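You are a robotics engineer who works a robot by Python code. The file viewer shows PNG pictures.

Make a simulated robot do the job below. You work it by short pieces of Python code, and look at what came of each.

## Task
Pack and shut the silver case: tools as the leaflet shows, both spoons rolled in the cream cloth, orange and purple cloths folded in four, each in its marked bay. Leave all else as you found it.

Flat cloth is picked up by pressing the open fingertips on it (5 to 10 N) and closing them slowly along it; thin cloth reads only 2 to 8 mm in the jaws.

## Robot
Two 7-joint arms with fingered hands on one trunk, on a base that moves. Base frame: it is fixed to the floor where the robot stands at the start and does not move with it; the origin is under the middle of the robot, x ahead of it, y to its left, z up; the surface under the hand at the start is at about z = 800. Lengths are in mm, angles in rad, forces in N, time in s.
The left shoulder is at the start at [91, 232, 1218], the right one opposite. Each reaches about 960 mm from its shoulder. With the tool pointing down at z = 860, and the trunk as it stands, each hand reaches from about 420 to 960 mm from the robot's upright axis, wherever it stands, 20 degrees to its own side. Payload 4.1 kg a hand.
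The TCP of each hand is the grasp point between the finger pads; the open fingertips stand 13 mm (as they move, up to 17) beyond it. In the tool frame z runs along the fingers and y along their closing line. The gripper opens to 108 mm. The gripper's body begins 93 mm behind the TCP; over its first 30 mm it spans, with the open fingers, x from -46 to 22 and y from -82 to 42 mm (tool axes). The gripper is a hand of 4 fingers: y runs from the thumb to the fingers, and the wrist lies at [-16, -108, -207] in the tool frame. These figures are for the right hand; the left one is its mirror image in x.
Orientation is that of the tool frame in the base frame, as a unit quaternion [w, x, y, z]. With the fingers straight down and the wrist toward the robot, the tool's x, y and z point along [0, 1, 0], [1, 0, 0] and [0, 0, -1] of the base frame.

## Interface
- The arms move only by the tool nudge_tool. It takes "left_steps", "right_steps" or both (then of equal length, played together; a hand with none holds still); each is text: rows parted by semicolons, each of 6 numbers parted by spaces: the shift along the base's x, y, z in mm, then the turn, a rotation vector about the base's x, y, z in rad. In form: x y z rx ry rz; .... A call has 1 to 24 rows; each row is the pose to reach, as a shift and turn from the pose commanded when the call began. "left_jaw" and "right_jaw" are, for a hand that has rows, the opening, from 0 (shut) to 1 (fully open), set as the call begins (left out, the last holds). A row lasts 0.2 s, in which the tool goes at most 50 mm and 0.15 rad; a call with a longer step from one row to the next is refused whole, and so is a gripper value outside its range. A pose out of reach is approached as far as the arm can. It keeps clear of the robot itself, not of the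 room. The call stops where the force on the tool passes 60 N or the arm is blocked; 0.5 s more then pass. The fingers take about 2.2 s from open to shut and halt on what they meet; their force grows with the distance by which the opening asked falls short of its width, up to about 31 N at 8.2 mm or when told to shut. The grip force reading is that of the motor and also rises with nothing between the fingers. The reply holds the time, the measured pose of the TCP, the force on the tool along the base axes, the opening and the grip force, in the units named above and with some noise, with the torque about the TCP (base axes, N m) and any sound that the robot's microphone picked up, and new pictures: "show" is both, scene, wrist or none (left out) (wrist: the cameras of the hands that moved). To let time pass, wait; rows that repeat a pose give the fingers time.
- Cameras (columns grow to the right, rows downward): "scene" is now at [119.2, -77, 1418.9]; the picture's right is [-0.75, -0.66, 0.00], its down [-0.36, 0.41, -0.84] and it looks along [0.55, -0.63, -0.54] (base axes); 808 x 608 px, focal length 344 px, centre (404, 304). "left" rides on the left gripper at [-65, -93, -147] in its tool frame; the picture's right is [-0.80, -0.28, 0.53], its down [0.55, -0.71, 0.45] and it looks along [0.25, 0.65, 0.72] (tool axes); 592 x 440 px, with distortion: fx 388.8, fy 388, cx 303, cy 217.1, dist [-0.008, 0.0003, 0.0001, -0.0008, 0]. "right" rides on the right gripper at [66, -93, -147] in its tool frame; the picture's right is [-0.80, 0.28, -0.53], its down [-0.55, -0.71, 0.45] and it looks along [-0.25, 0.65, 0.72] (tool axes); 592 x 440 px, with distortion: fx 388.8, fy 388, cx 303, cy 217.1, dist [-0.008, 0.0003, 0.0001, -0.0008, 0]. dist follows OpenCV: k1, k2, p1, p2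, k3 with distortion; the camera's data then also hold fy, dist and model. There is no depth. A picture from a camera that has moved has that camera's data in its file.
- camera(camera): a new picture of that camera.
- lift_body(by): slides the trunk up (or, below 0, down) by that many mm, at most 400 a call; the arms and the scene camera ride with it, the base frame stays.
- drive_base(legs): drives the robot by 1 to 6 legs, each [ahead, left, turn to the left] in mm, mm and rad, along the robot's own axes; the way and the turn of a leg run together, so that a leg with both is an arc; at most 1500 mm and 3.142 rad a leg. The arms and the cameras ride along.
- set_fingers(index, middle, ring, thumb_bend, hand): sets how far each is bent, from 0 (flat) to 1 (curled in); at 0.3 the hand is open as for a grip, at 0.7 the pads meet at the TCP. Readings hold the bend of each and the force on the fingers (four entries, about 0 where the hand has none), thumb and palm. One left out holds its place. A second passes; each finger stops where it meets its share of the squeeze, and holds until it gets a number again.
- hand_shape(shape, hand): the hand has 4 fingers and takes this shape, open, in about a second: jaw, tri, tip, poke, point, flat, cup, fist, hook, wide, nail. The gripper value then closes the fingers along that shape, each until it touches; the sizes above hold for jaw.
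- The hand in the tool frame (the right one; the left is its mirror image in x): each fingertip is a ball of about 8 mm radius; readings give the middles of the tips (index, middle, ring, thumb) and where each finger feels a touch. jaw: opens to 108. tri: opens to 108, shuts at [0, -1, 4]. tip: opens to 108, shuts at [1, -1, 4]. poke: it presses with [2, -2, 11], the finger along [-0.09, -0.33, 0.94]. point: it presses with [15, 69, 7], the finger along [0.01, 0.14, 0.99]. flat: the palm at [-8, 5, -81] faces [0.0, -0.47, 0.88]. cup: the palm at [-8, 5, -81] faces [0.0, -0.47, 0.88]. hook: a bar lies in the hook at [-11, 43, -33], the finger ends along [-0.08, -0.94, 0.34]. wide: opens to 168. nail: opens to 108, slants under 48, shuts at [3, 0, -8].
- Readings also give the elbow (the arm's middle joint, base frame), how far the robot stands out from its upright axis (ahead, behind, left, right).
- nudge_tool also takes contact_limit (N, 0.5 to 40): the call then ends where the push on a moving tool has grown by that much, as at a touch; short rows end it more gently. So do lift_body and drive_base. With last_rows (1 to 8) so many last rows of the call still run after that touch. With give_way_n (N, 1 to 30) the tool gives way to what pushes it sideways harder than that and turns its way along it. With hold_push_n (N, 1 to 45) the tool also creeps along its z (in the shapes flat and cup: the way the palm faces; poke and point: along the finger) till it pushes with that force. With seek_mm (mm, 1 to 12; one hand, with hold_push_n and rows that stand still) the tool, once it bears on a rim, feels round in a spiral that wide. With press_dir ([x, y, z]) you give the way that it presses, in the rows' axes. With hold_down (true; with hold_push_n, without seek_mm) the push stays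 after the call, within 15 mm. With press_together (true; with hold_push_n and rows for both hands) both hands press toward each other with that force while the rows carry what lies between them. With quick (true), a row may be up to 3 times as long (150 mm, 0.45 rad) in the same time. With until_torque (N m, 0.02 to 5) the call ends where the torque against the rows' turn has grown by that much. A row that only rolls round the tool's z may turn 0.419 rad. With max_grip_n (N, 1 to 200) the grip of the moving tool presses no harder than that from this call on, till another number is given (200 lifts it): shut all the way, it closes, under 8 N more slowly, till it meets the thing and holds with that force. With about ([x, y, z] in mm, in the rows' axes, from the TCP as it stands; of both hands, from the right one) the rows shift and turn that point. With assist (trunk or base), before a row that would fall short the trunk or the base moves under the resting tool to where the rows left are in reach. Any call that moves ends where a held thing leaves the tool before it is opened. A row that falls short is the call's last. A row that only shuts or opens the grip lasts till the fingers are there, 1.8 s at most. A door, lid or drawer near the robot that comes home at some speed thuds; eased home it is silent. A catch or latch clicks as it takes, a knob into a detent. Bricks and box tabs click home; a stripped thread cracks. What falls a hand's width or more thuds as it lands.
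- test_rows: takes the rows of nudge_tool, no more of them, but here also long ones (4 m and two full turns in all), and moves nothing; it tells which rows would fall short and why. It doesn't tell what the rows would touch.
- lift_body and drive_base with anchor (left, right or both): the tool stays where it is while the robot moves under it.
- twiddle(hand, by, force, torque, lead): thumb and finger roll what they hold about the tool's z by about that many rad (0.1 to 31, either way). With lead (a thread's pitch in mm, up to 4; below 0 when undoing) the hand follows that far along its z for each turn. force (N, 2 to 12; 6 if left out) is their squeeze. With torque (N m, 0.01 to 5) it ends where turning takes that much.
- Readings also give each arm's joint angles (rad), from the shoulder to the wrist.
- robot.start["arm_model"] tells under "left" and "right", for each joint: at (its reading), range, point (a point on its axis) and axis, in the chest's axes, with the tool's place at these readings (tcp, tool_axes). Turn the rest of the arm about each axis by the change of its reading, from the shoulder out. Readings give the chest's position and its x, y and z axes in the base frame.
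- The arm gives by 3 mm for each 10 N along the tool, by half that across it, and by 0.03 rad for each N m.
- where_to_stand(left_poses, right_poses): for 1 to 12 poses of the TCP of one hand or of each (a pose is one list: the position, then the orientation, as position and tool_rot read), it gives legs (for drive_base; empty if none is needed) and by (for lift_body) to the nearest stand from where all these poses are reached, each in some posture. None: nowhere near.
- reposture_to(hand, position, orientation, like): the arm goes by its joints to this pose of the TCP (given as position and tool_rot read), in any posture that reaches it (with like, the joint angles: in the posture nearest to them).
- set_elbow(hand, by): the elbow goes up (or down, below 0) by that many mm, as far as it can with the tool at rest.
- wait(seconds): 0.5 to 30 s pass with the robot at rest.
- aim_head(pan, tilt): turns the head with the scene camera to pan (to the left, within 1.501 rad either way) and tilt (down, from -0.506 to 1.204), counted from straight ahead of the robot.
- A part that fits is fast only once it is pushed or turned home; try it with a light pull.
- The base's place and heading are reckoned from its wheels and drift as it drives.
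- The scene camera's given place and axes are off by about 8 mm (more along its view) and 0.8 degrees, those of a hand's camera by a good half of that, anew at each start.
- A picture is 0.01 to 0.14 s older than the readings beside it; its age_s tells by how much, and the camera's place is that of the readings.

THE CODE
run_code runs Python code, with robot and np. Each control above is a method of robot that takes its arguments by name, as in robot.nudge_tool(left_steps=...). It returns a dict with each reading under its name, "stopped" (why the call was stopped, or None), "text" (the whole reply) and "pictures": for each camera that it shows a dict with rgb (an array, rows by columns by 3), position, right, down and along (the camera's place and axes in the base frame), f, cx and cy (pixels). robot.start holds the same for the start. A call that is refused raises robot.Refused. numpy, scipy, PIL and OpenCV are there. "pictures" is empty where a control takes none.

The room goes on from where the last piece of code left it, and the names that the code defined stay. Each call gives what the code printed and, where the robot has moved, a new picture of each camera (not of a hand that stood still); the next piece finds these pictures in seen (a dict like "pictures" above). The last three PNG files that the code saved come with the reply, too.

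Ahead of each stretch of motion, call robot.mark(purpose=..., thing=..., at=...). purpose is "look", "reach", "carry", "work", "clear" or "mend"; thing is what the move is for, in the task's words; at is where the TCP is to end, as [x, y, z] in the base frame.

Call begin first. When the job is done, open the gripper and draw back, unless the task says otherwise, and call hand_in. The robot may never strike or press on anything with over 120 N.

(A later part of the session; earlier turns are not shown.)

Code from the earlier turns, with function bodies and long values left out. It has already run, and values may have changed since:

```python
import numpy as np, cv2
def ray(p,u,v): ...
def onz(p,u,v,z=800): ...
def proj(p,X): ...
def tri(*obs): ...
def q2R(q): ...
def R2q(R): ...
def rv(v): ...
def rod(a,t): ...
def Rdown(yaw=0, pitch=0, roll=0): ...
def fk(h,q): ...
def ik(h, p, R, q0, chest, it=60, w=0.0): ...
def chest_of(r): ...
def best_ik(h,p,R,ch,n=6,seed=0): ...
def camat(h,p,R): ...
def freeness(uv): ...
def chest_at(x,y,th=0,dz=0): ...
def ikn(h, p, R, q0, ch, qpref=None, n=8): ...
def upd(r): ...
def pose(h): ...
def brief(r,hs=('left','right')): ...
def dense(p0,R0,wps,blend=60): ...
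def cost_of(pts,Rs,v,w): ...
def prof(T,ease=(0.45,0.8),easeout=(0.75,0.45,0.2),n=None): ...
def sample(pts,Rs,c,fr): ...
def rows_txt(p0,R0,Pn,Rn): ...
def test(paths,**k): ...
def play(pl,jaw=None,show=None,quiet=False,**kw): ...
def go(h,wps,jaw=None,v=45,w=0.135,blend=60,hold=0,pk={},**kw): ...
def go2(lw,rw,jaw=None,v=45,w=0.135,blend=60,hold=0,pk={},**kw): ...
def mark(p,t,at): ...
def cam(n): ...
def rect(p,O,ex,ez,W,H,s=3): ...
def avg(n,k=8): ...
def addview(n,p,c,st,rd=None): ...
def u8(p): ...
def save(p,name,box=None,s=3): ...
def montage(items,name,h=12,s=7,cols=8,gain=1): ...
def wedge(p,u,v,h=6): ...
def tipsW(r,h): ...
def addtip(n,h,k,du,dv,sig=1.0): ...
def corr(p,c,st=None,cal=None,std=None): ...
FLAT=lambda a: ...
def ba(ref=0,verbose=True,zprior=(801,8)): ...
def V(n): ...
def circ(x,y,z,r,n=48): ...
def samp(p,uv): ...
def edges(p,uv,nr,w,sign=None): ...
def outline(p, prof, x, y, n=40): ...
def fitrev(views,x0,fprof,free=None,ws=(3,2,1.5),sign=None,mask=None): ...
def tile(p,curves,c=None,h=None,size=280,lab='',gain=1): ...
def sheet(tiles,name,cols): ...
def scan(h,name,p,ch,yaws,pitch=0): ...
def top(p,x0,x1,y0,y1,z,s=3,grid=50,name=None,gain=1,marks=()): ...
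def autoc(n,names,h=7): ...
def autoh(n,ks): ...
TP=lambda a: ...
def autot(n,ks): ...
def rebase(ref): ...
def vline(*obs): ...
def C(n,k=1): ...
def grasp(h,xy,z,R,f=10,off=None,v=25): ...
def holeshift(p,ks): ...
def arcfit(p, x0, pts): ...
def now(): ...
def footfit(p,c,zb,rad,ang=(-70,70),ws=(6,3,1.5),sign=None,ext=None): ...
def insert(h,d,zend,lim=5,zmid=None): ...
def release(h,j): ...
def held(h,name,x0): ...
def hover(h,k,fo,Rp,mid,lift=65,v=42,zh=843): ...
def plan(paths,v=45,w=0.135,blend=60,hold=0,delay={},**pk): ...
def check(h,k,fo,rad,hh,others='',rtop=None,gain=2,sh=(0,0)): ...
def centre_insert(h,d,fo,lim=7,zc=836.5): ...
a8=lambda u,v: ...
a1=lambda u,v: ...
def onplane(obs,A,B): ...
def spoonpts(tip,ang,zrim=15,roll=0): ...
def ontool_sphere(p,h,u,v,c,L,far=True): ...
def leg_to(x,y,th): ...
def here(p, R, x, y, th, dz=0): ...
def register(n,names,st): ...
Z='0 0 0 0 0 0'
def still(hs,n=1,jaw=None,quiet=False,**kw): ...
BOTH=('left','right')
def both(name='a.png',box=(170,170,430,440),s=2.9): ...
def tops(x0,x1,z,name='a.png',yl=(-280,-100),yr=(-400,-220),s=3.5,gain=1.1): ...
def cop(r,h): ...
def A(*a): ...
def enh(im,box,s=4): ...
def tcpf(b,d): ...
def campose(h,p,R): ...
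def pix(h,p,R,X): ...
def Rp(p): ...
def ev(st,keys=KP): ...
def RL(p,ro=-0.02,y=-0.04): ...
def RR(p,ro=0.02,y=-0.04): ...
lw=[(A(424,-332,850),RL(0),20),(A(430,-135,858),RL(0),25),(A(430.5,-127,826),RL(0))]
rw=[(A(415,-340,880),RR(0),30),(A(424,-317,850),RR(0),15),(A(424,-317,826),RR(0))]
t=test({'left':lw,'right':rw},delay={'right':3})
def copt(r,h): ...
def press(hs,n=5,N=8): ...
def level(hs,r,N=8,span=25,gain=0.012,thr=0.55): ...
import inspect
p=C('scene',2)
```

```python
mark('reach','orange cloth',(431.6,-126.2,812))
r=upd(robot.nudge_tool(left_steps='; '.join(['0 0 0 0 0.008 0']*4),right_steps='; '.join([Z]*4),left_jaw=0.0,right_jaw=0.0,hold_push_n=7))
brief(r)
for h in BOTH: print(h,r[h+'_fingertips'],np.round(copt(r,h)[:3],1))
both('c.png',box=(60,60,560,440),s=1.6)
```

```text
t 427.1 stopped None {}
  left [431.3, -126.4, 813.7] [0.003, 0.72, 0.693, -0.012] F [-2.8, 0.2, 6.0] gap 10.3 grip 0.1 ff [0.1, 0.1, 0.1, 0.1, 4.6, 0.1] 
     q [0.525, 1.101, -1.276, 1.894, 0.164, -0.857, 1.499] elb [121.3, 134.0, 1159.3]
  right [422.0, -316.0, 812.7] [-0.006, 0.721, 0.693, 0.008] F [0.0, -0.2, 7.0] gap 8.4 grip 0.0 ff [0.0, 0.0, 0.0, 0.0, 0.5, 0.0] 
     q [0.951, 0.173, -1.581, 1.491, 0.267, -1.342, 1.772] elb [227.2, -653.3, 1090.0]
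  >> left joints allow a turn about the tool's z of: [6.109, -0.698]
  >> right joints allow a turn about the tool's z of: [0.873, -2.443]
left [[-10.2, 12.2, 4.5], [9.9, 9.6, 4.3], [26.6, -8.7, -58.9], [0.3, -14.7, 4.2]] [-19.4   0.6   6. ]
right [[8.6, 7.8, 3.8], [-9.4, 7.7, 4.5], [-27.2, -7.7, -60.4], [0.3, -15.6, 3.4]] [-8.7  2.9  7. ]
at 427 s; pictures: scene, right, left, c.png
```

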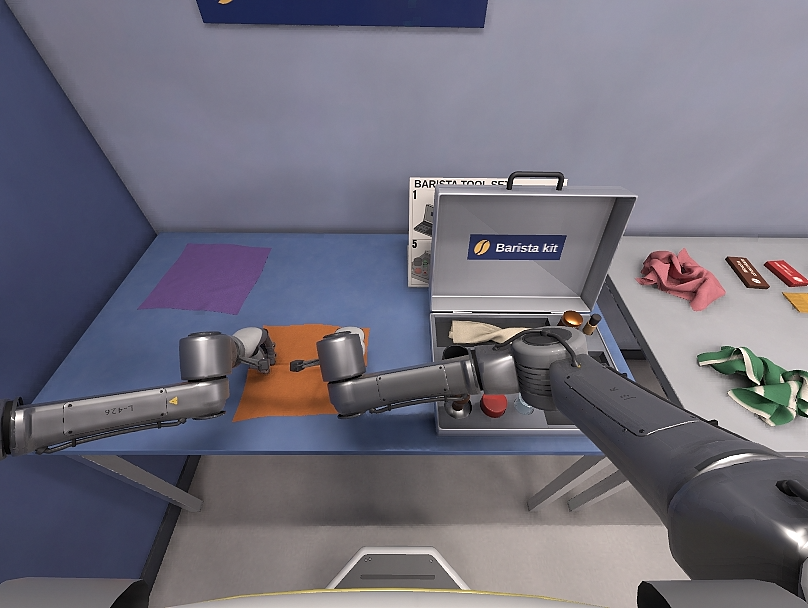

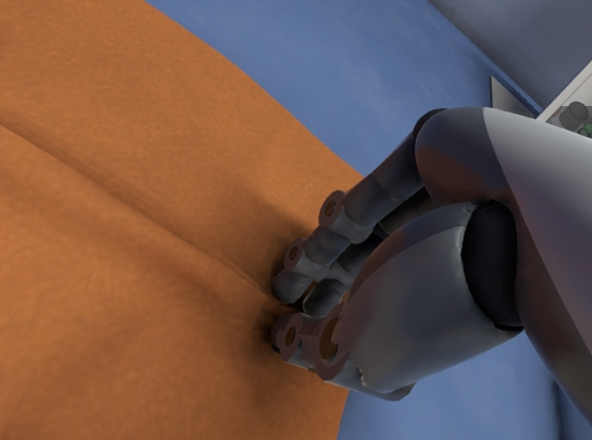

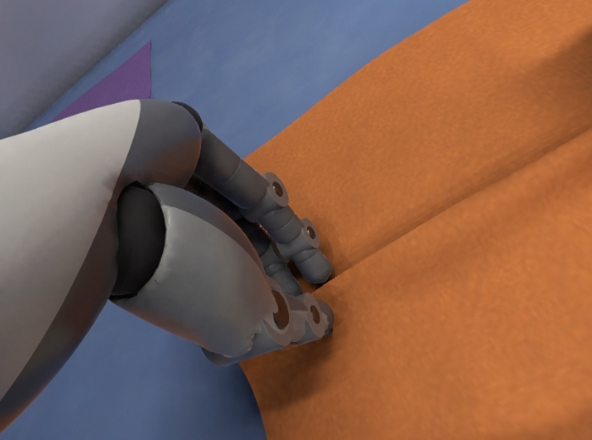

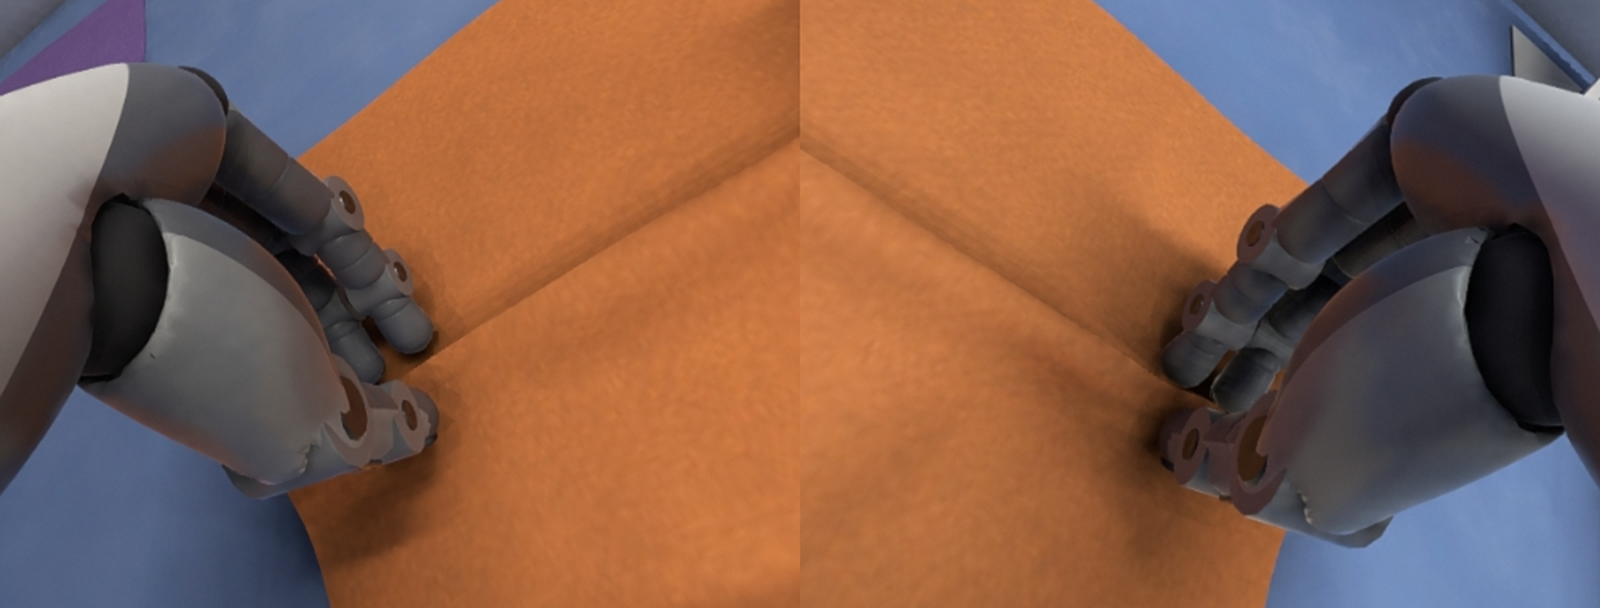

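```python
r=upd(robot.nudge_tool(left_steps='; '.join(['0 0 0 0 0.012 0']*2),right_steps='; '.join([Z]*2),left_jaw=0.0,right_jaw=0.0,hold_push_n=7))
brief(r)
for h in BOTH: print(h,r[h+'_fingertips'],np.round(copt(r,h)[:3],1))
both('c.png',box=(170,170,430,440),s=2.9)
```

```text
t 430.6 stopped None {}
  left [431.2, -127.7, 813.9] [0.002, 0.722, 0.692, -0.012] F [0.1, -1.4, 7.7] gap 0.1 grip 30.4 ff [0.0, 0.1, 0.0, 0.1, 0.0, 0.0] 
     q [0.529, 1.1, -1.278, 1.894, 0.173, -0.859, 1.494] elb [123.4, 130.9, 1161.3]
  right [421.8, -315.7, 813.5] [-0.006, 0.721, 0.692, 0.01] F [0.6, 1.3, 7.1] gap 0.0 grip 31.3 ff [0.1, 0.1, 0.0, 0.1, 0.1, 0.1] 
     q [0.951, 0.173, -1.581, 1.491, 0.265, -1.34, 1.772] elb [227.2, -653.3, 1090.0]
  >> left joints allow a turn about the tool's z of: [6.109, -0.698]
  >> right joints allow a turn about the tool's z of: [0.873, -2.443]
left [[-9.9, 0.5, 4.1], [9.1, 1.3, 4.4], [26.6, -4.9, -70.6], [-0.7, -6.3, 3.9]] [0.9 4.8 7.7]
right [[9.4, 0.9, 3.6], [-8.8, -0.1, 4.4], [-26.9, -3.6, -71.2], [1.4, -10.6, 4.1]] [-6.3 -8.1  7.1]
at 431 s; pictures: scene, left, c.png
```

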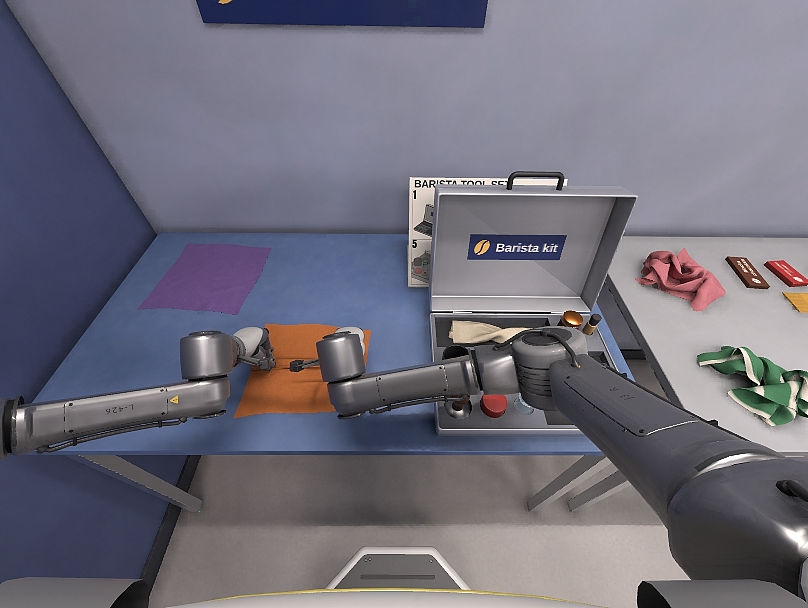

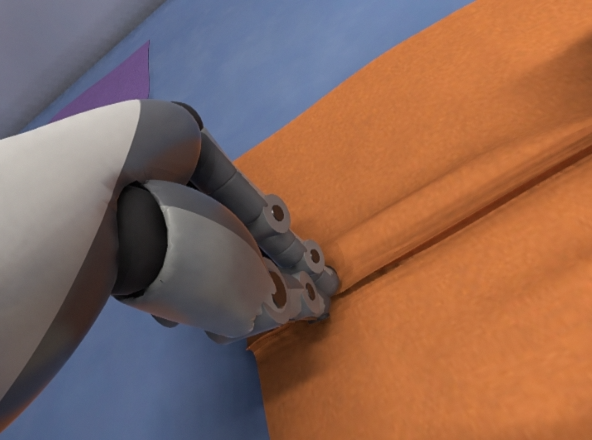

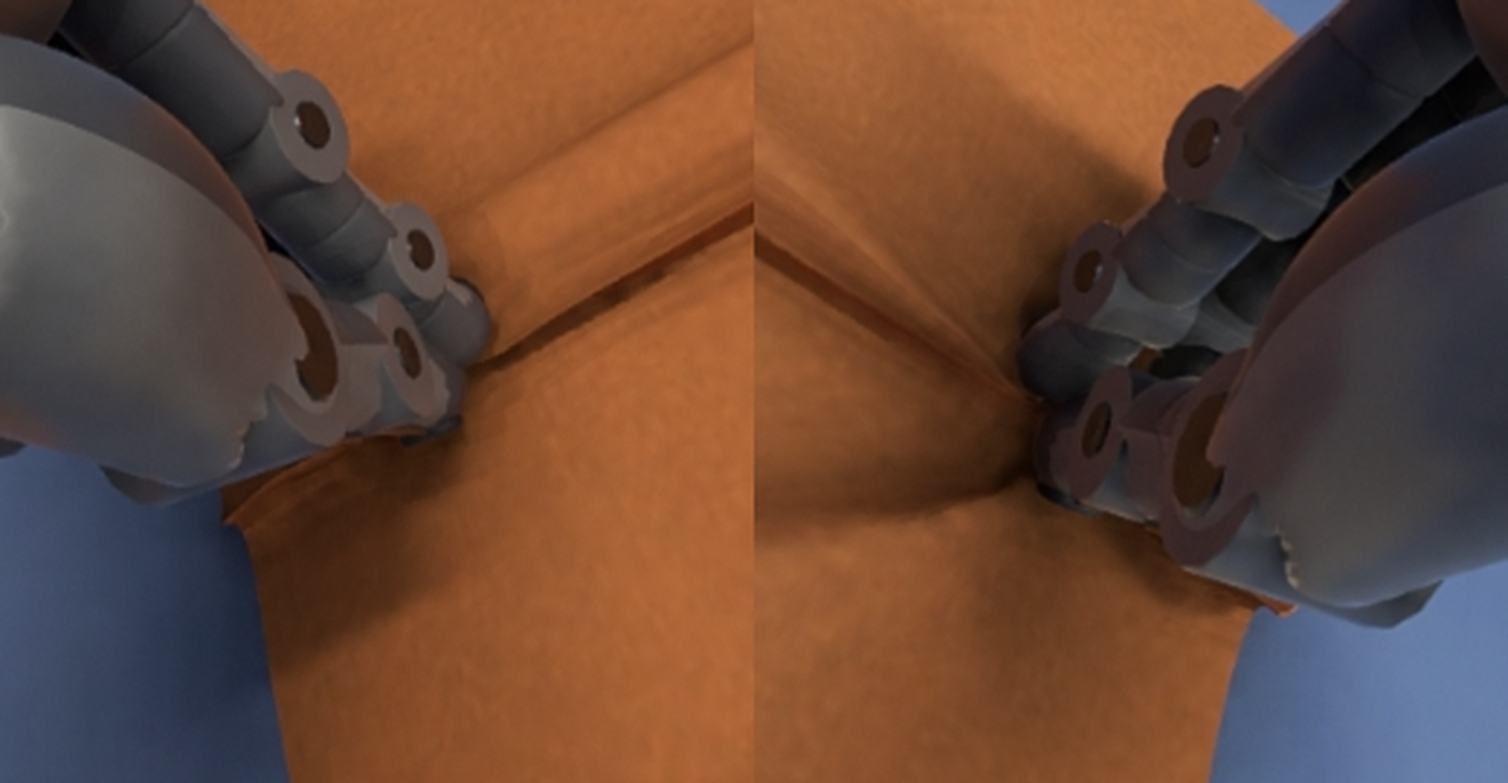

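```python
mark('work','orange cloth (first fold)',(430,-127.7,975))
pl,Rl=pose('left');pr,Rr=pose('right')
r=go2([(pl+[0,0,28],Rl)],[(pr+[0,0,28],Rr)],jaw=(0,0),v=7)
for h in BOTH: print(h,r[h+'_fingertips'])
both('c.png',box=(100,100,500,440),s=1.9)
```

```text
t 432.8 stopped None {}
  left [429.3, -126.9, 838.2] [0.002, 0.721, 0.692, -0.014] F [-0.2, -2.2, -0.6] gap 0.1 grip 31.3 ff [0.0, 0.1, 0.0, 0.1, 0.0, 0.0] 
     q [0.548, 1.141, -1.264, 1.965, 0.215, -0.895, 1.484] elb [120.6, 140.8, 1173.3]
  right [420.3, -316.5, 838.3] [-0.007, 0.721, 0.692, 0.009] F [-0.6, 3.8, -0.5] gap 0.0 grip 31.2 ff [0.1, 0.0, 0.1, 0.1, 0.0, 0.0] 
     q [0.967, 0.194, -1.546, 1.566, 0.284, -1.401, 1.754] elb [229.7, -661.8, 1100.6]
  >> left joints allow a turn about the tool's z of: [6.109, -0.698]
  >> right joints allow a turn about the tool's z of: [0.873, -2.618]
left [[-9.8, 0.5, 4.4], [9.2, 0.7, 4.6], [26.6, -4.9, -70.6], [-1.3, -5.4, 3.8]]
right [[9.4, 0.9, 3.6], [-8.8, -0.1, 4.4], [-26.9, -3.6, -71.2], [1.8, -10.6, 1.9]]
at 433 s; pictures: scene, right, left, c.png
```

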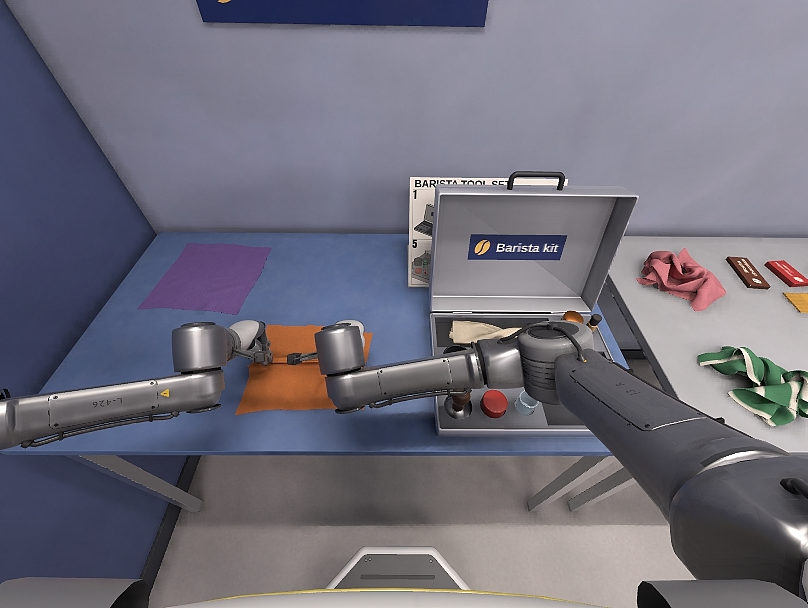

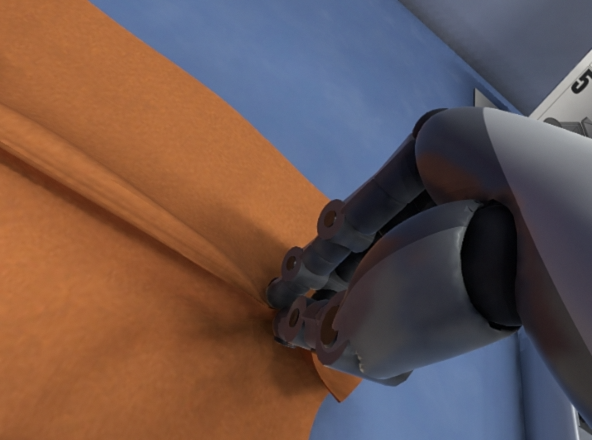

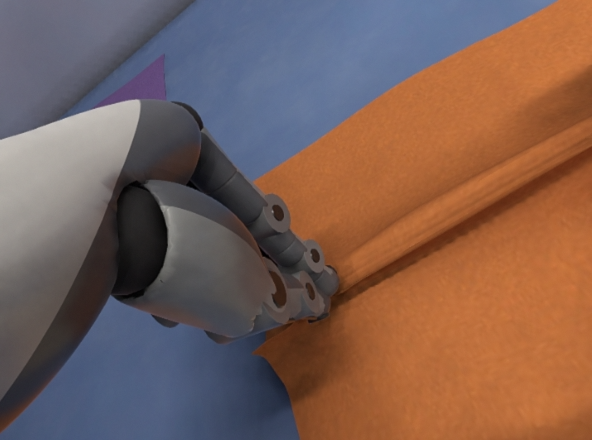

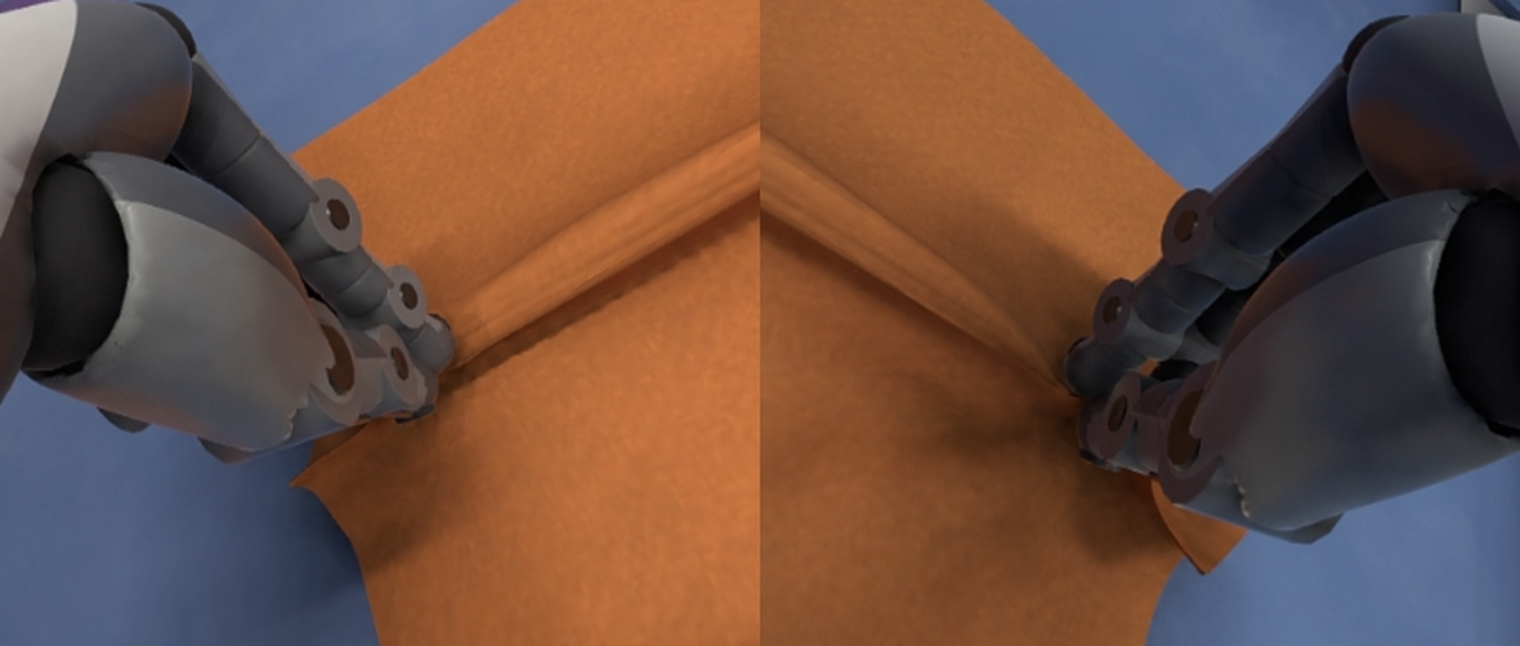

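```python
pl,Rl=pose('left');pr,Rr=pose('right')
d=A(np.cos(-0.04),np.sin(-0.04),0)
pl0=pl+[0,-0.8,0];pr0=pr+[0,0.8,0]
def W(s,z,p): 
    return (A(*(pl0+s*d)[:2],z),RL(p,ro=-0.02)),(A(*(pr0+s*d)[:2],z),RR(p,ro=0.02))
seq=[(0,930,0),(-40,972,0),(-90,972,0),(-85,945,-0.05),(-60,905,-0.2),(-20,865,-0.45),(20,840,-0.62),(50,830,-0.7)]
lw=[W(*q)[0] for q in seq];rw=[W(*q)[1] for q in seq]
t=test({'left':lw,'right':rw},v=25)
```

```text
19 rows; every row is in reach
at 435 s; pictures: scene
```

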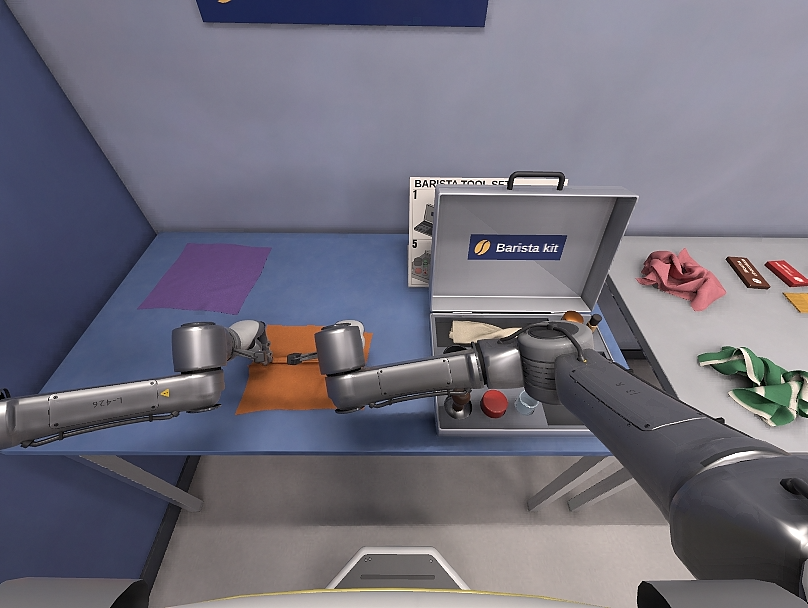

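```python
seq=[(0,935,0),(-35,972,0),(-80,972,0)]
lw=[W(*q)[0] for q in seq];rw=[W(*q)[1] for q in seq]
r=go2(lw,rw,v=22,blend=40)
for h in BOTH: print(h,r[h+'_fingertips'])
p=cam('scene');save(p,'a.png',(150,220,450,460),4)
```

```text
t 440.5 stopped None {}
  left [350.8, -124.0, 971.4] [0.005, 0.721, 0.693, -0.007] F [0.6, -2.0, 0.3] gap 0.1 grip 31.0 ff [0.0, 0.0, 0.0, 0.0, 0.1, 0.0] 
     q [0.567, 1.436, -1.213, 2.443, 0.286, -1.094, 1.559] elb [82.5, 183.2, 1271.7]
  right [342.4, -313.1, 972.7] [-0.007, 0.722, 0.692, 0.008] F [-0.5, 1.8, -0.7] gap 0.0 grip 31.1 ff [0.0, 0.0, 0.0, 0.0, 0.0, 0.0] 
     q [1.056, 0.229, -1.44, 2.012, 0.4, -1.822, 1.822] elb [252.3, -666.8, 1132.7]
  >> left joints allow a turn about the tool's z of: [0.873, -0.873]
  >> right joints allow a turn about the tool's z of: [1.047, -1.571]
left [[-9.8, 0.5, 4.4], [9.2, 0.7, 4.6], [26.6, -4.9, -70.6], [-1.3, -5.4, 3.8]]
right [[9.4, 0.9, 3.6], [-8.8, -0.1, 4.4], [-26.9, -3.6, -71.2], [1.8, -10.6, 1.9]]
at 441 s; pictures: scene, right, left, a.png
```

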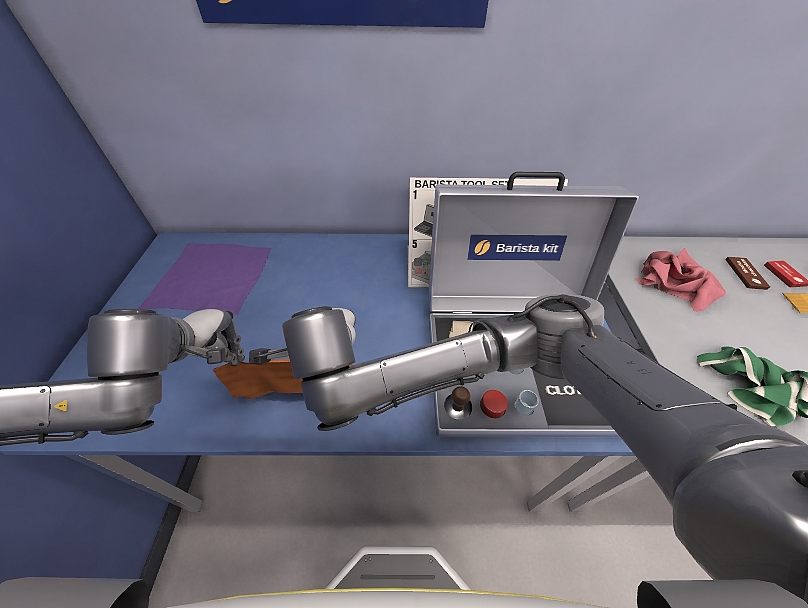

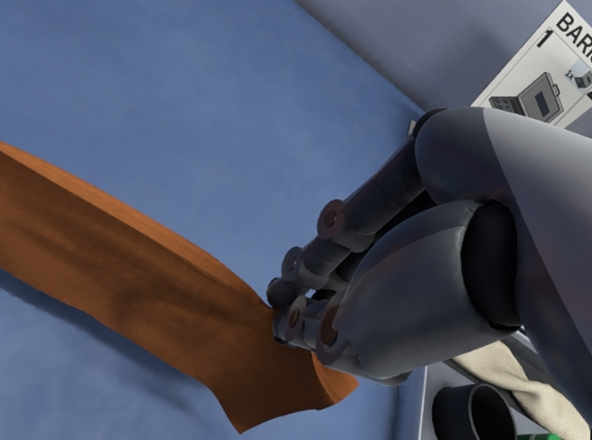

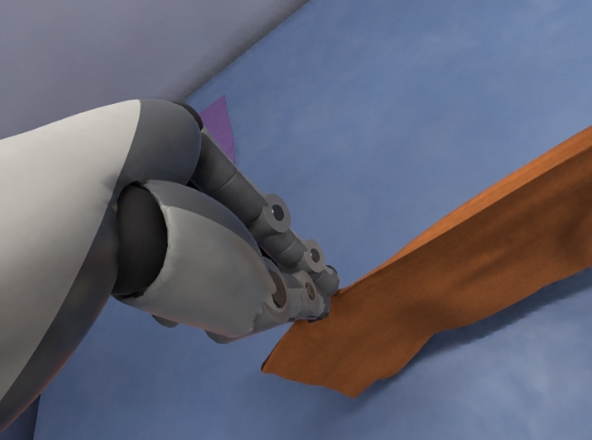

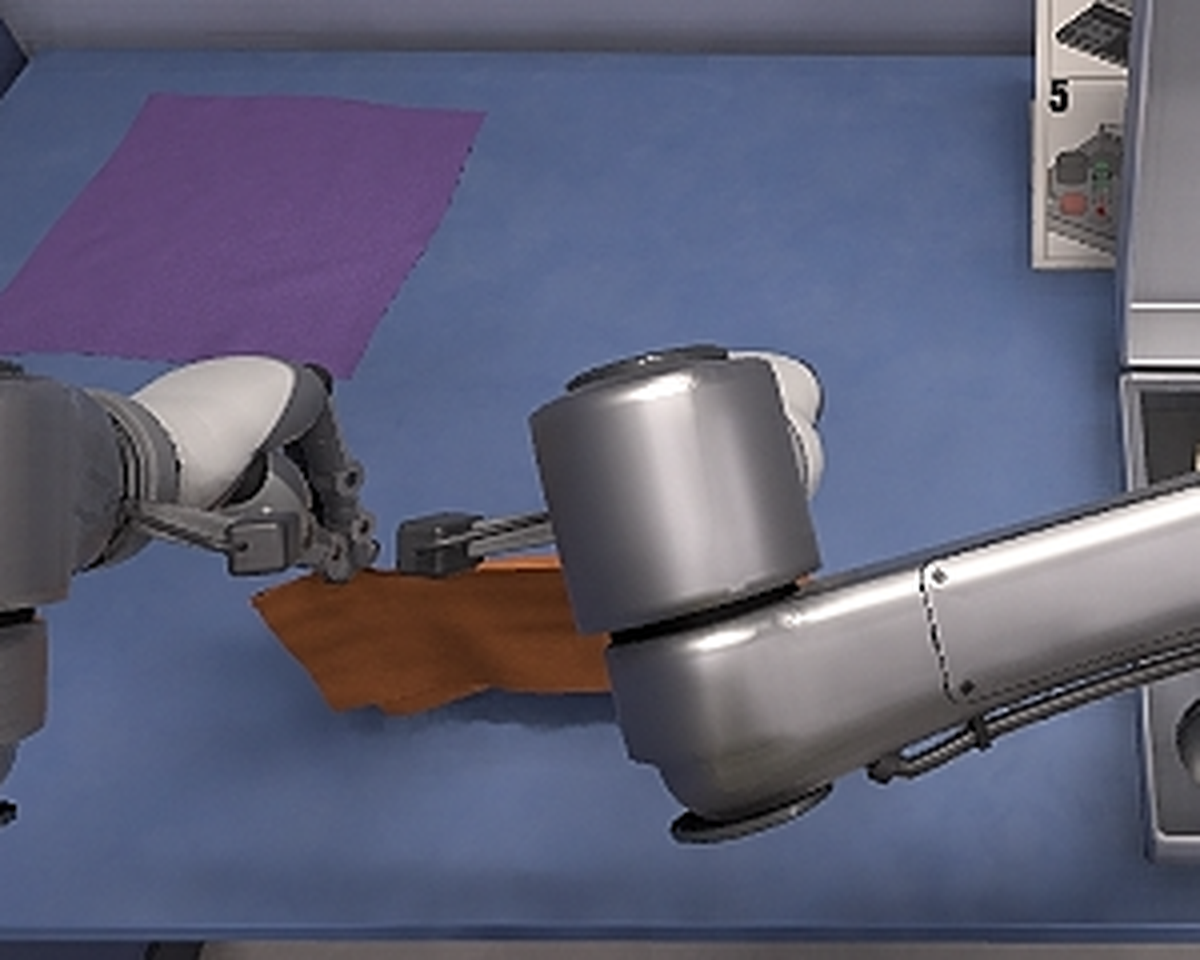

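```python
L=C('left',1);S=C('scene',1);R_=C('right',1)
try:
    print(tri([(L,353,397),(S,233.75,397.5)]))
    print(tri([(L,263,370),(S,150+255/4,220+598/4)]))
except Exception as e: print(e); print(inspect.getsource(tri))
seq=[(-72,950,-0.05),(-25,905,-0.25),(25,862,-0.5),(60,838,-0.65),(80,830,-0.7)]
lw=[W(*q)[0] for q in seq];rw=[W(*q)[1] for q in seq]
t=test({'left':lw,'right':rw},v=20)
```

```text
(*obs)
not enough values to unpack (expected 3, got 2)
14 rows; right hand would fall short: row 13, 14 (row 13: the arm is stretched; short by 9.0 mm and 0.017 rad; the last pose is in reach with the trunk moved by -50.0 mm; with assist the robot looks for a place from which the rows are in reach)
at 443 s; pictures: scene
```

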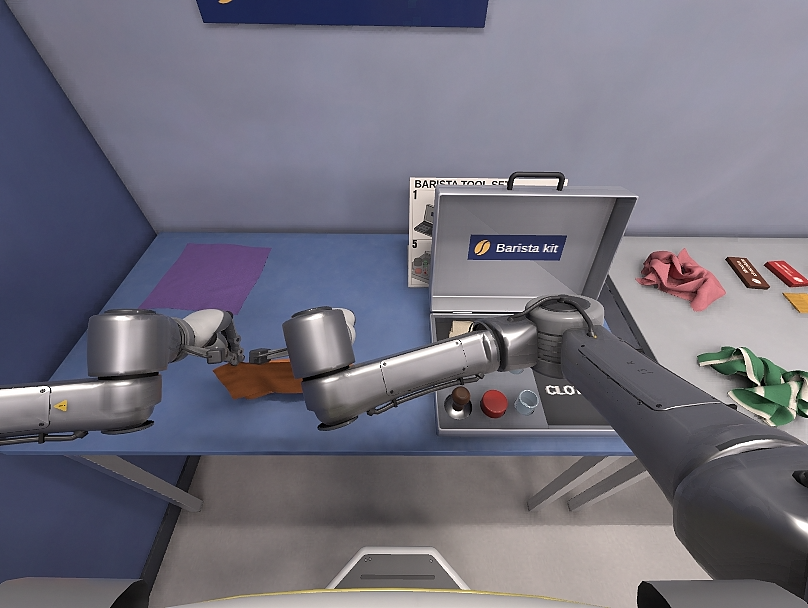

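```python
print(tri((L,353,397),(S,233.75,397.5)))
print(tri((L,263,370),(S,150+255/4,220+598/4)))
print(tri((L,435,333),(S,150+490/4,220+688/4)))
for sh in (0,-20):
  def W(s,z,p,dy=0): 
    return (A(*(pl0+s*d)[:2],z)+[0,dy,0],RL(p,ro=-0.02)),(A(*(pr0+s*d)[:2],z)+[0,dy,0],RR(p,ro=0.02))
  seq=[(-74,950,-0.05,0),(-30,905,-0.25,sh*.3),(18,862,-0.48,sh*.7),(50,838,-0.6,sh),(68,829,-0.64,sh)]
  lw=[W(*q)[0] for q in seq];rw=[W(*q)[1] for q in seq]
  t=test({'left':lw,'right':rw},v=20)
```

```text
(array([337.63, -79.9 , 834.34]), [0.8, 0.8])
(array([323.35, -97.94, 975.77]), [0.6, 0.6])
(array([ 355.79, -152.78,  813.26]), [1.3, 1.3])
13 rows; every row is in reach
13 rows; every row is in reach
at 446 s; pictures: scene
```

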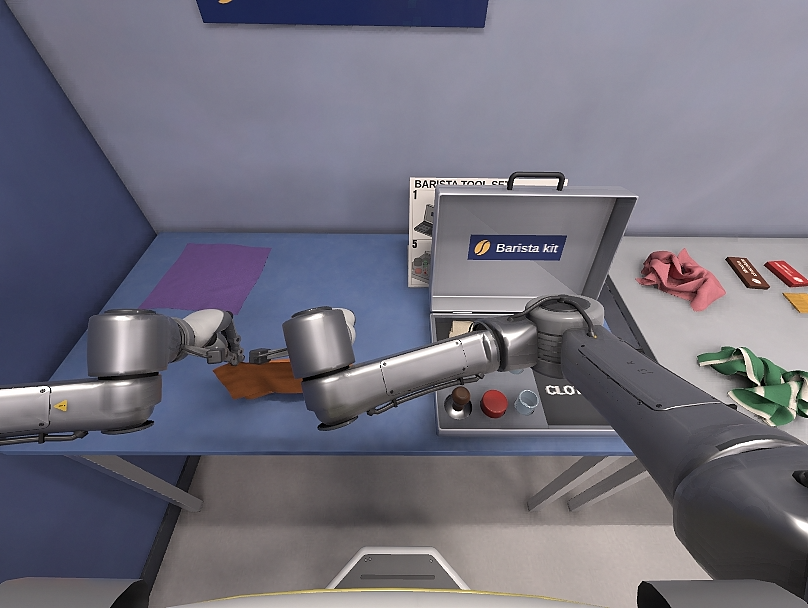

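```python
seq=[(-73,950,-0.05,0),(-26,905,-0.25,-3),(22,863,-0.48,-8),(54,839,-0.6,-12),(74,829,-0.64,-14)]
lw=[W(*q)[0] for q in seq];rw=[W(*q)[1] for q in seq]
t=test({'left':lw,'right':rw},v=16)
if 'every row' in t['text']:
    mark('work','orange cloth (first fold)',lw[-1][0])
    r=go2(lw,rw,v=16,blend=30)
    for h in BOTH: print(h,r[h+'_fingertips'])
    p=C('scene',2);save(p,'a.png',(150,220,450,460),4)
```

```text
16 rows; every row is in reach
t 452.9 stopped None {}
  left [504.9, -144.8, 829.7] [-0.218, 0.685, 0.658, -0.225] F [-0.1, -0.2, 0.3] gap 0.1 grip 31.1 ff [0.1, 0.0, 0.1, 0.1, 0.1, 0.1] 
     q [0.997, 0.846, -1.358, 1.356, 1.346, -1.143, 0.768] elb [259.8, 22.7, 1202.0]
  right [493.2, -333.3, 827.5] [-0.233, 0.682, 0.66, -0.212] F [-0.4, 0.1, -0.7] gap 0.0 grip 30.4 ff [0.1, 0.1, 0.0, 0.0, 0.0, 0.0] 
     q [1.206, -0.054, -1.33, 0.693, 1.241, -1.257, 0.958] elb [261.4, -548.6, 1168.7]
  >> left joints allow a turn about the tool's z of: [1.047, -0.524]
  >> right joints allow a turn about the tool's z of: [0.175, -0.698]
left [[-11.0, 7.0, 5.9], [10.0, -4.4, 0.4], [26.6, -5.5, -66.4], [-2.9, 1.7, 2.2]]
right [[9.4, 0.9, 3.6], [-9.0, 1.8, 4.0], [-26.9, -3.6, -71.2], [1.4, -8.8, 2.4]]
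at 453 s; pictures: scene, right, left, a.png
```

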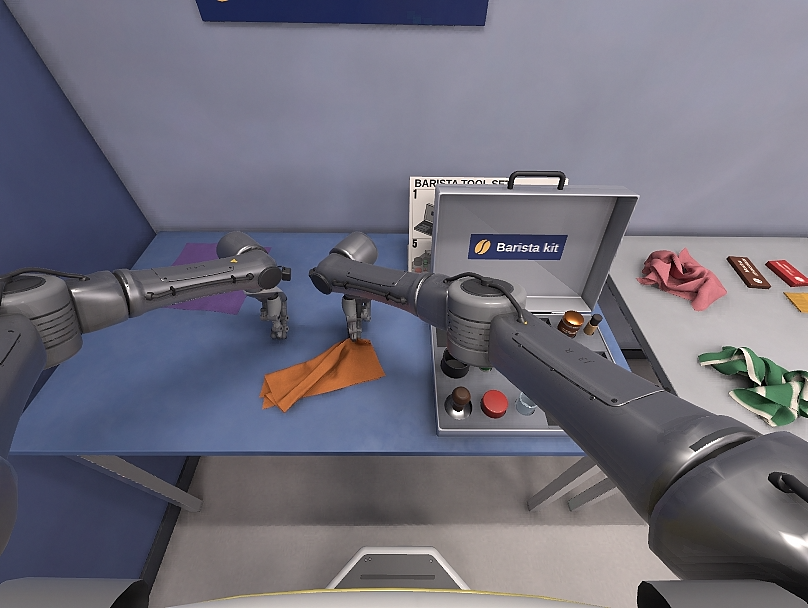

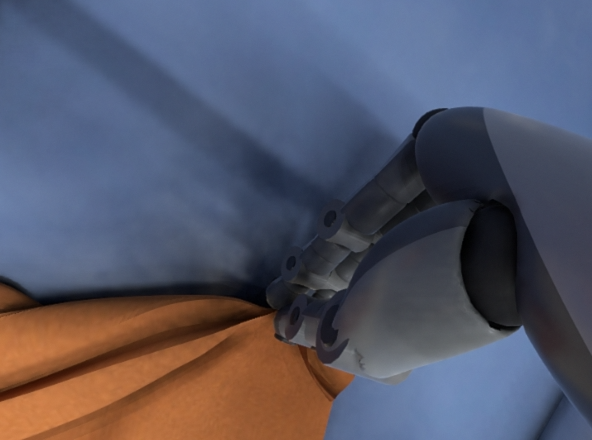

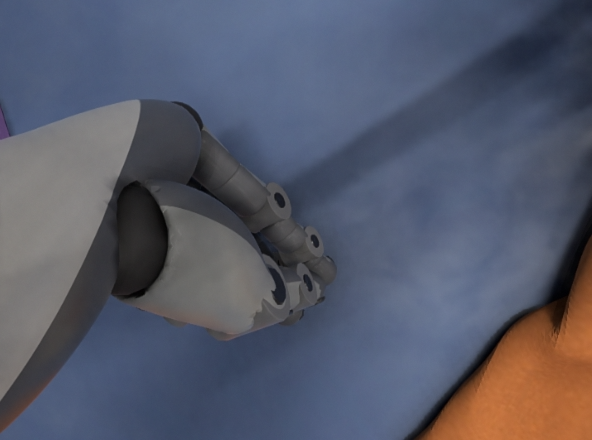

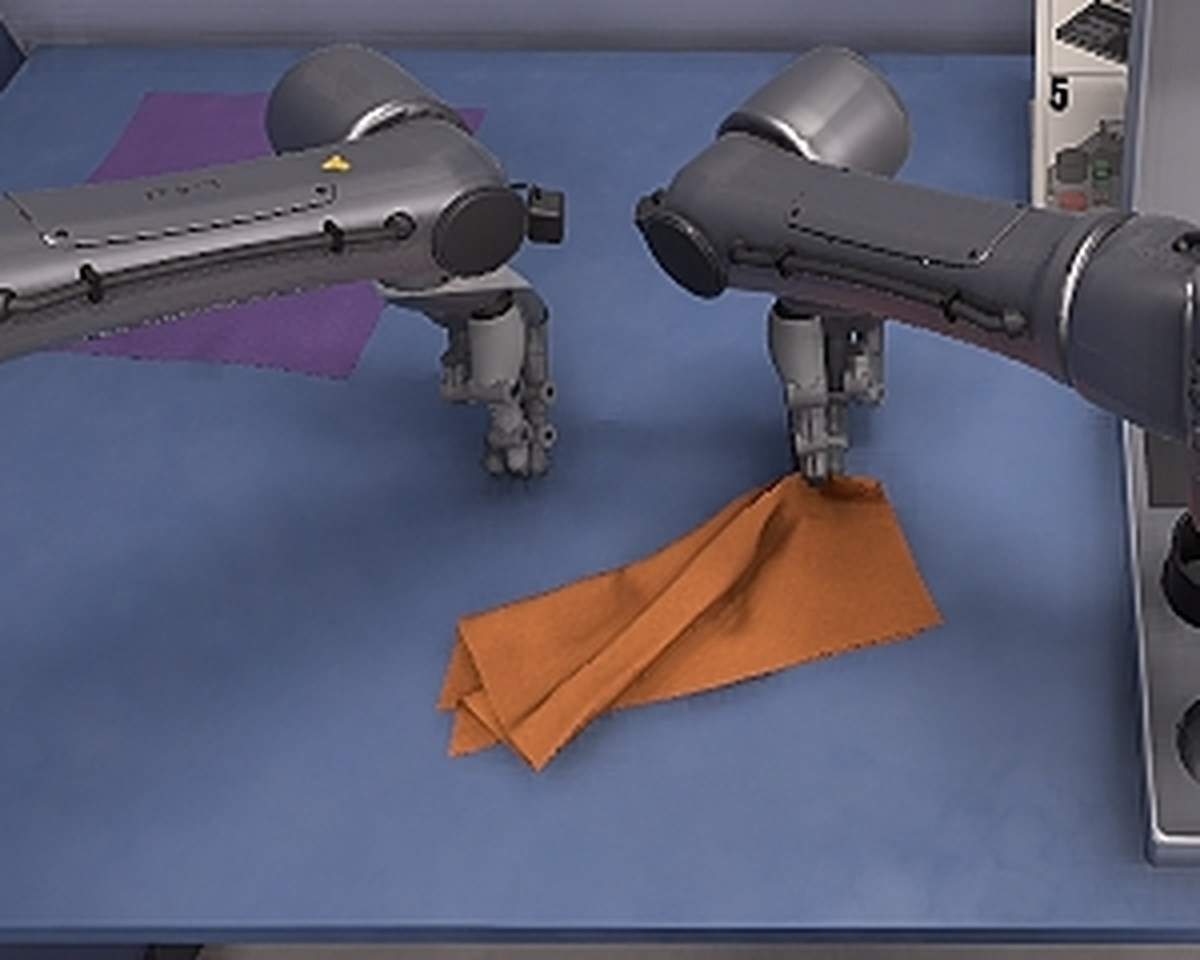

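```python
p=C('scene',6)
top(p,270,540,-420,-80,806,4,grid=20,name='a.png',gain=1.25)
save(p,'b.png',(250,325,395,420),9)
```

```text
at 455 s; pictures: a.png, b.png
```

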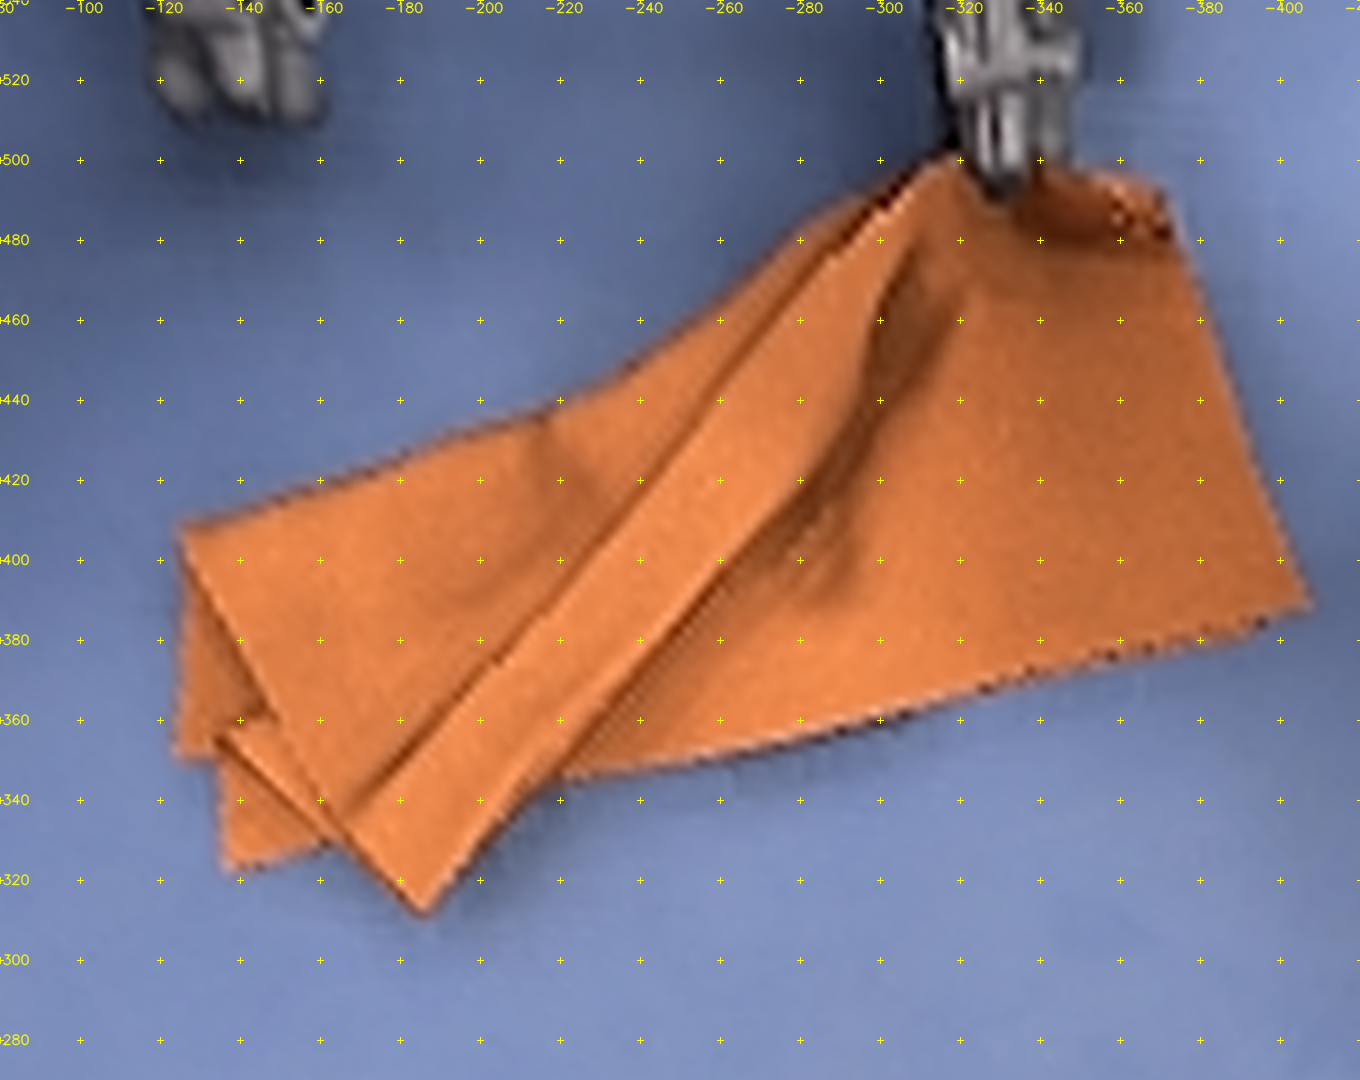

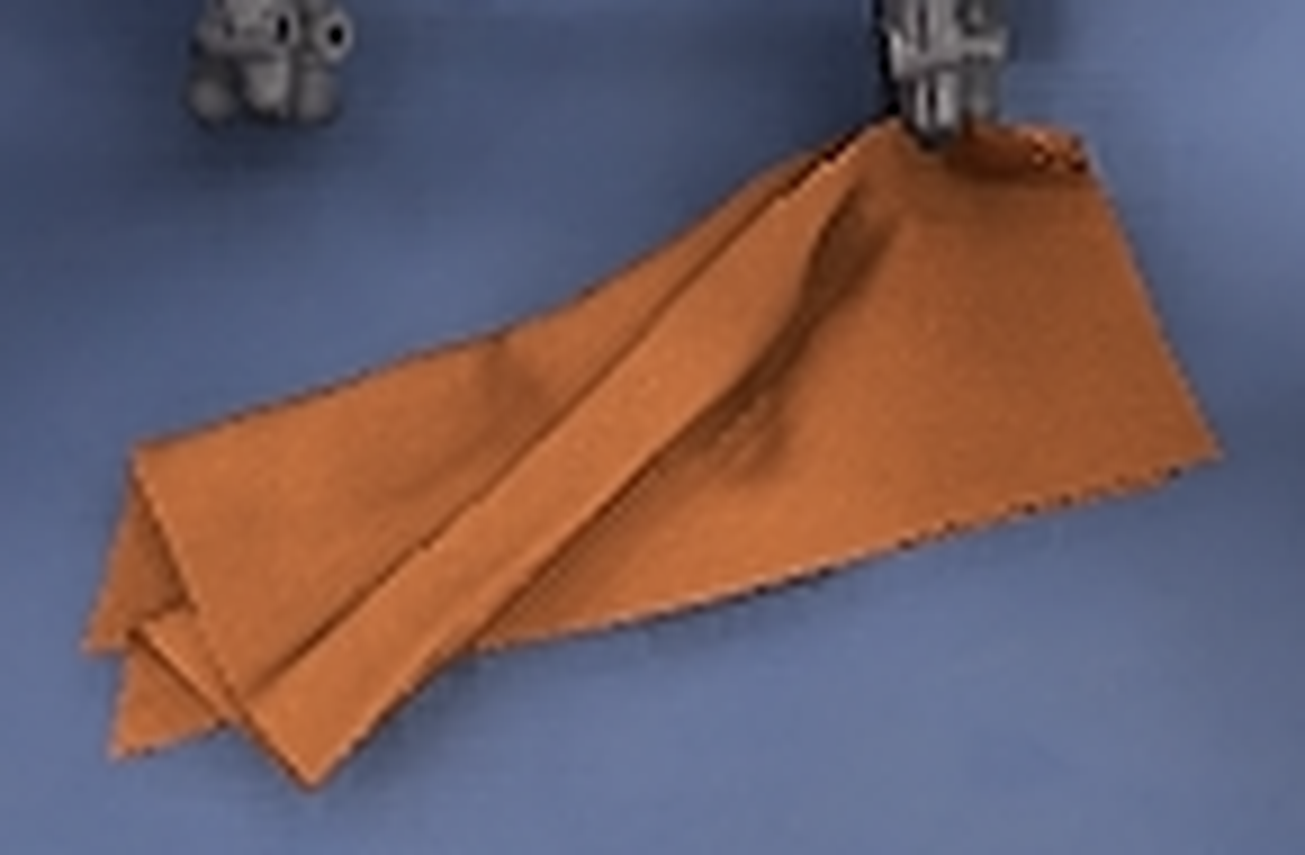

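```python
Pt=A(372,-200,0)
for yw in (0.55,0.68,0.8):
    wps=[(A(470,-160,880),Rdown(0.1,-0.4,-0.02)),(Pt+[0,0,865],Rdown(yw,0,-0.02)),(Pt+[0,0,815],Rdown(yw,0,-0.02))]
    t=test({'left':wps},v=35)
```

```text
11 rows; every row is in reach
12 rows; every row is in reach
12 rows; every row is in reach
at 458 s; pictures: scene
```

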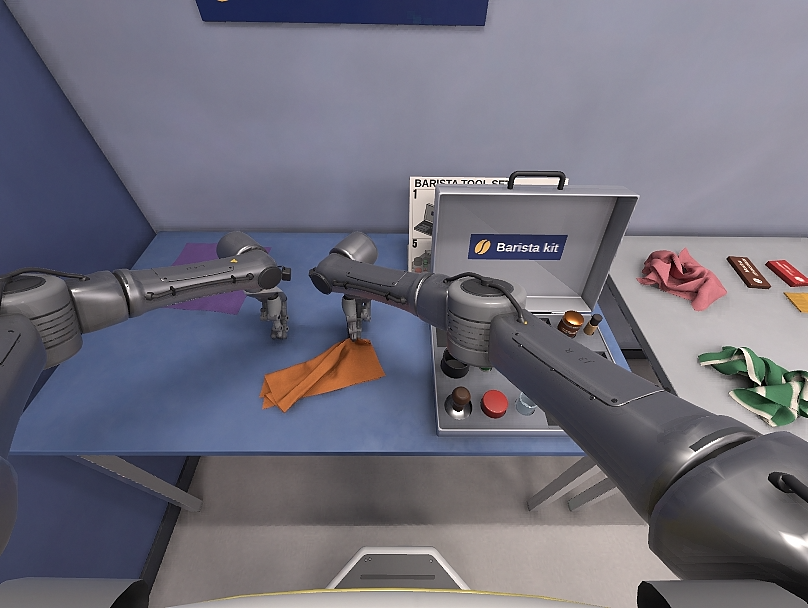

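```python
mark('mend','orange cloth (left end slipped)',(372,-200,816))
wps=[(A(460,-160,870),Rdown(0.15,-0.38,-0.02)),(Pt+[0,0,850],Rdown(0.76,0,-0.02))]
r=go('left',wps,jaw=0.3,v=35)
print(r['left_fingertips'])
L=C('left',3);save(L,'a.png',None,2.2)
top(L,290,470,-300,-100,808,5,grid=20,name='b.png',gain=1.1)
```

```text
t 460.5 stopped None {}
  left [369.6, -199.3, 850.5] [0.007, 0.397, 0.918, -0.007] F [-0.6, -0.5, -0.2] gap 30.8 grip 0.1 ff [0.0, 0.0, 0.0, 0.0, 0.0, 0.0] 
     q [0.675, 0.871, -1.412, 2.133, 0.295, -1.77, 2.297] elb [181.2, 60.8, 1123.9]
  >> left joints allow a turn about the tool's z of: [4.014, -0.698]
[[-9.3, 24.0, 4.1], [10.7, 24.0, 4.1], [26.3, -7.0, -59.5], [2.0, -24.0, 2.7]]
at 461 s; pictures: scene, left, a.png, b.png
```

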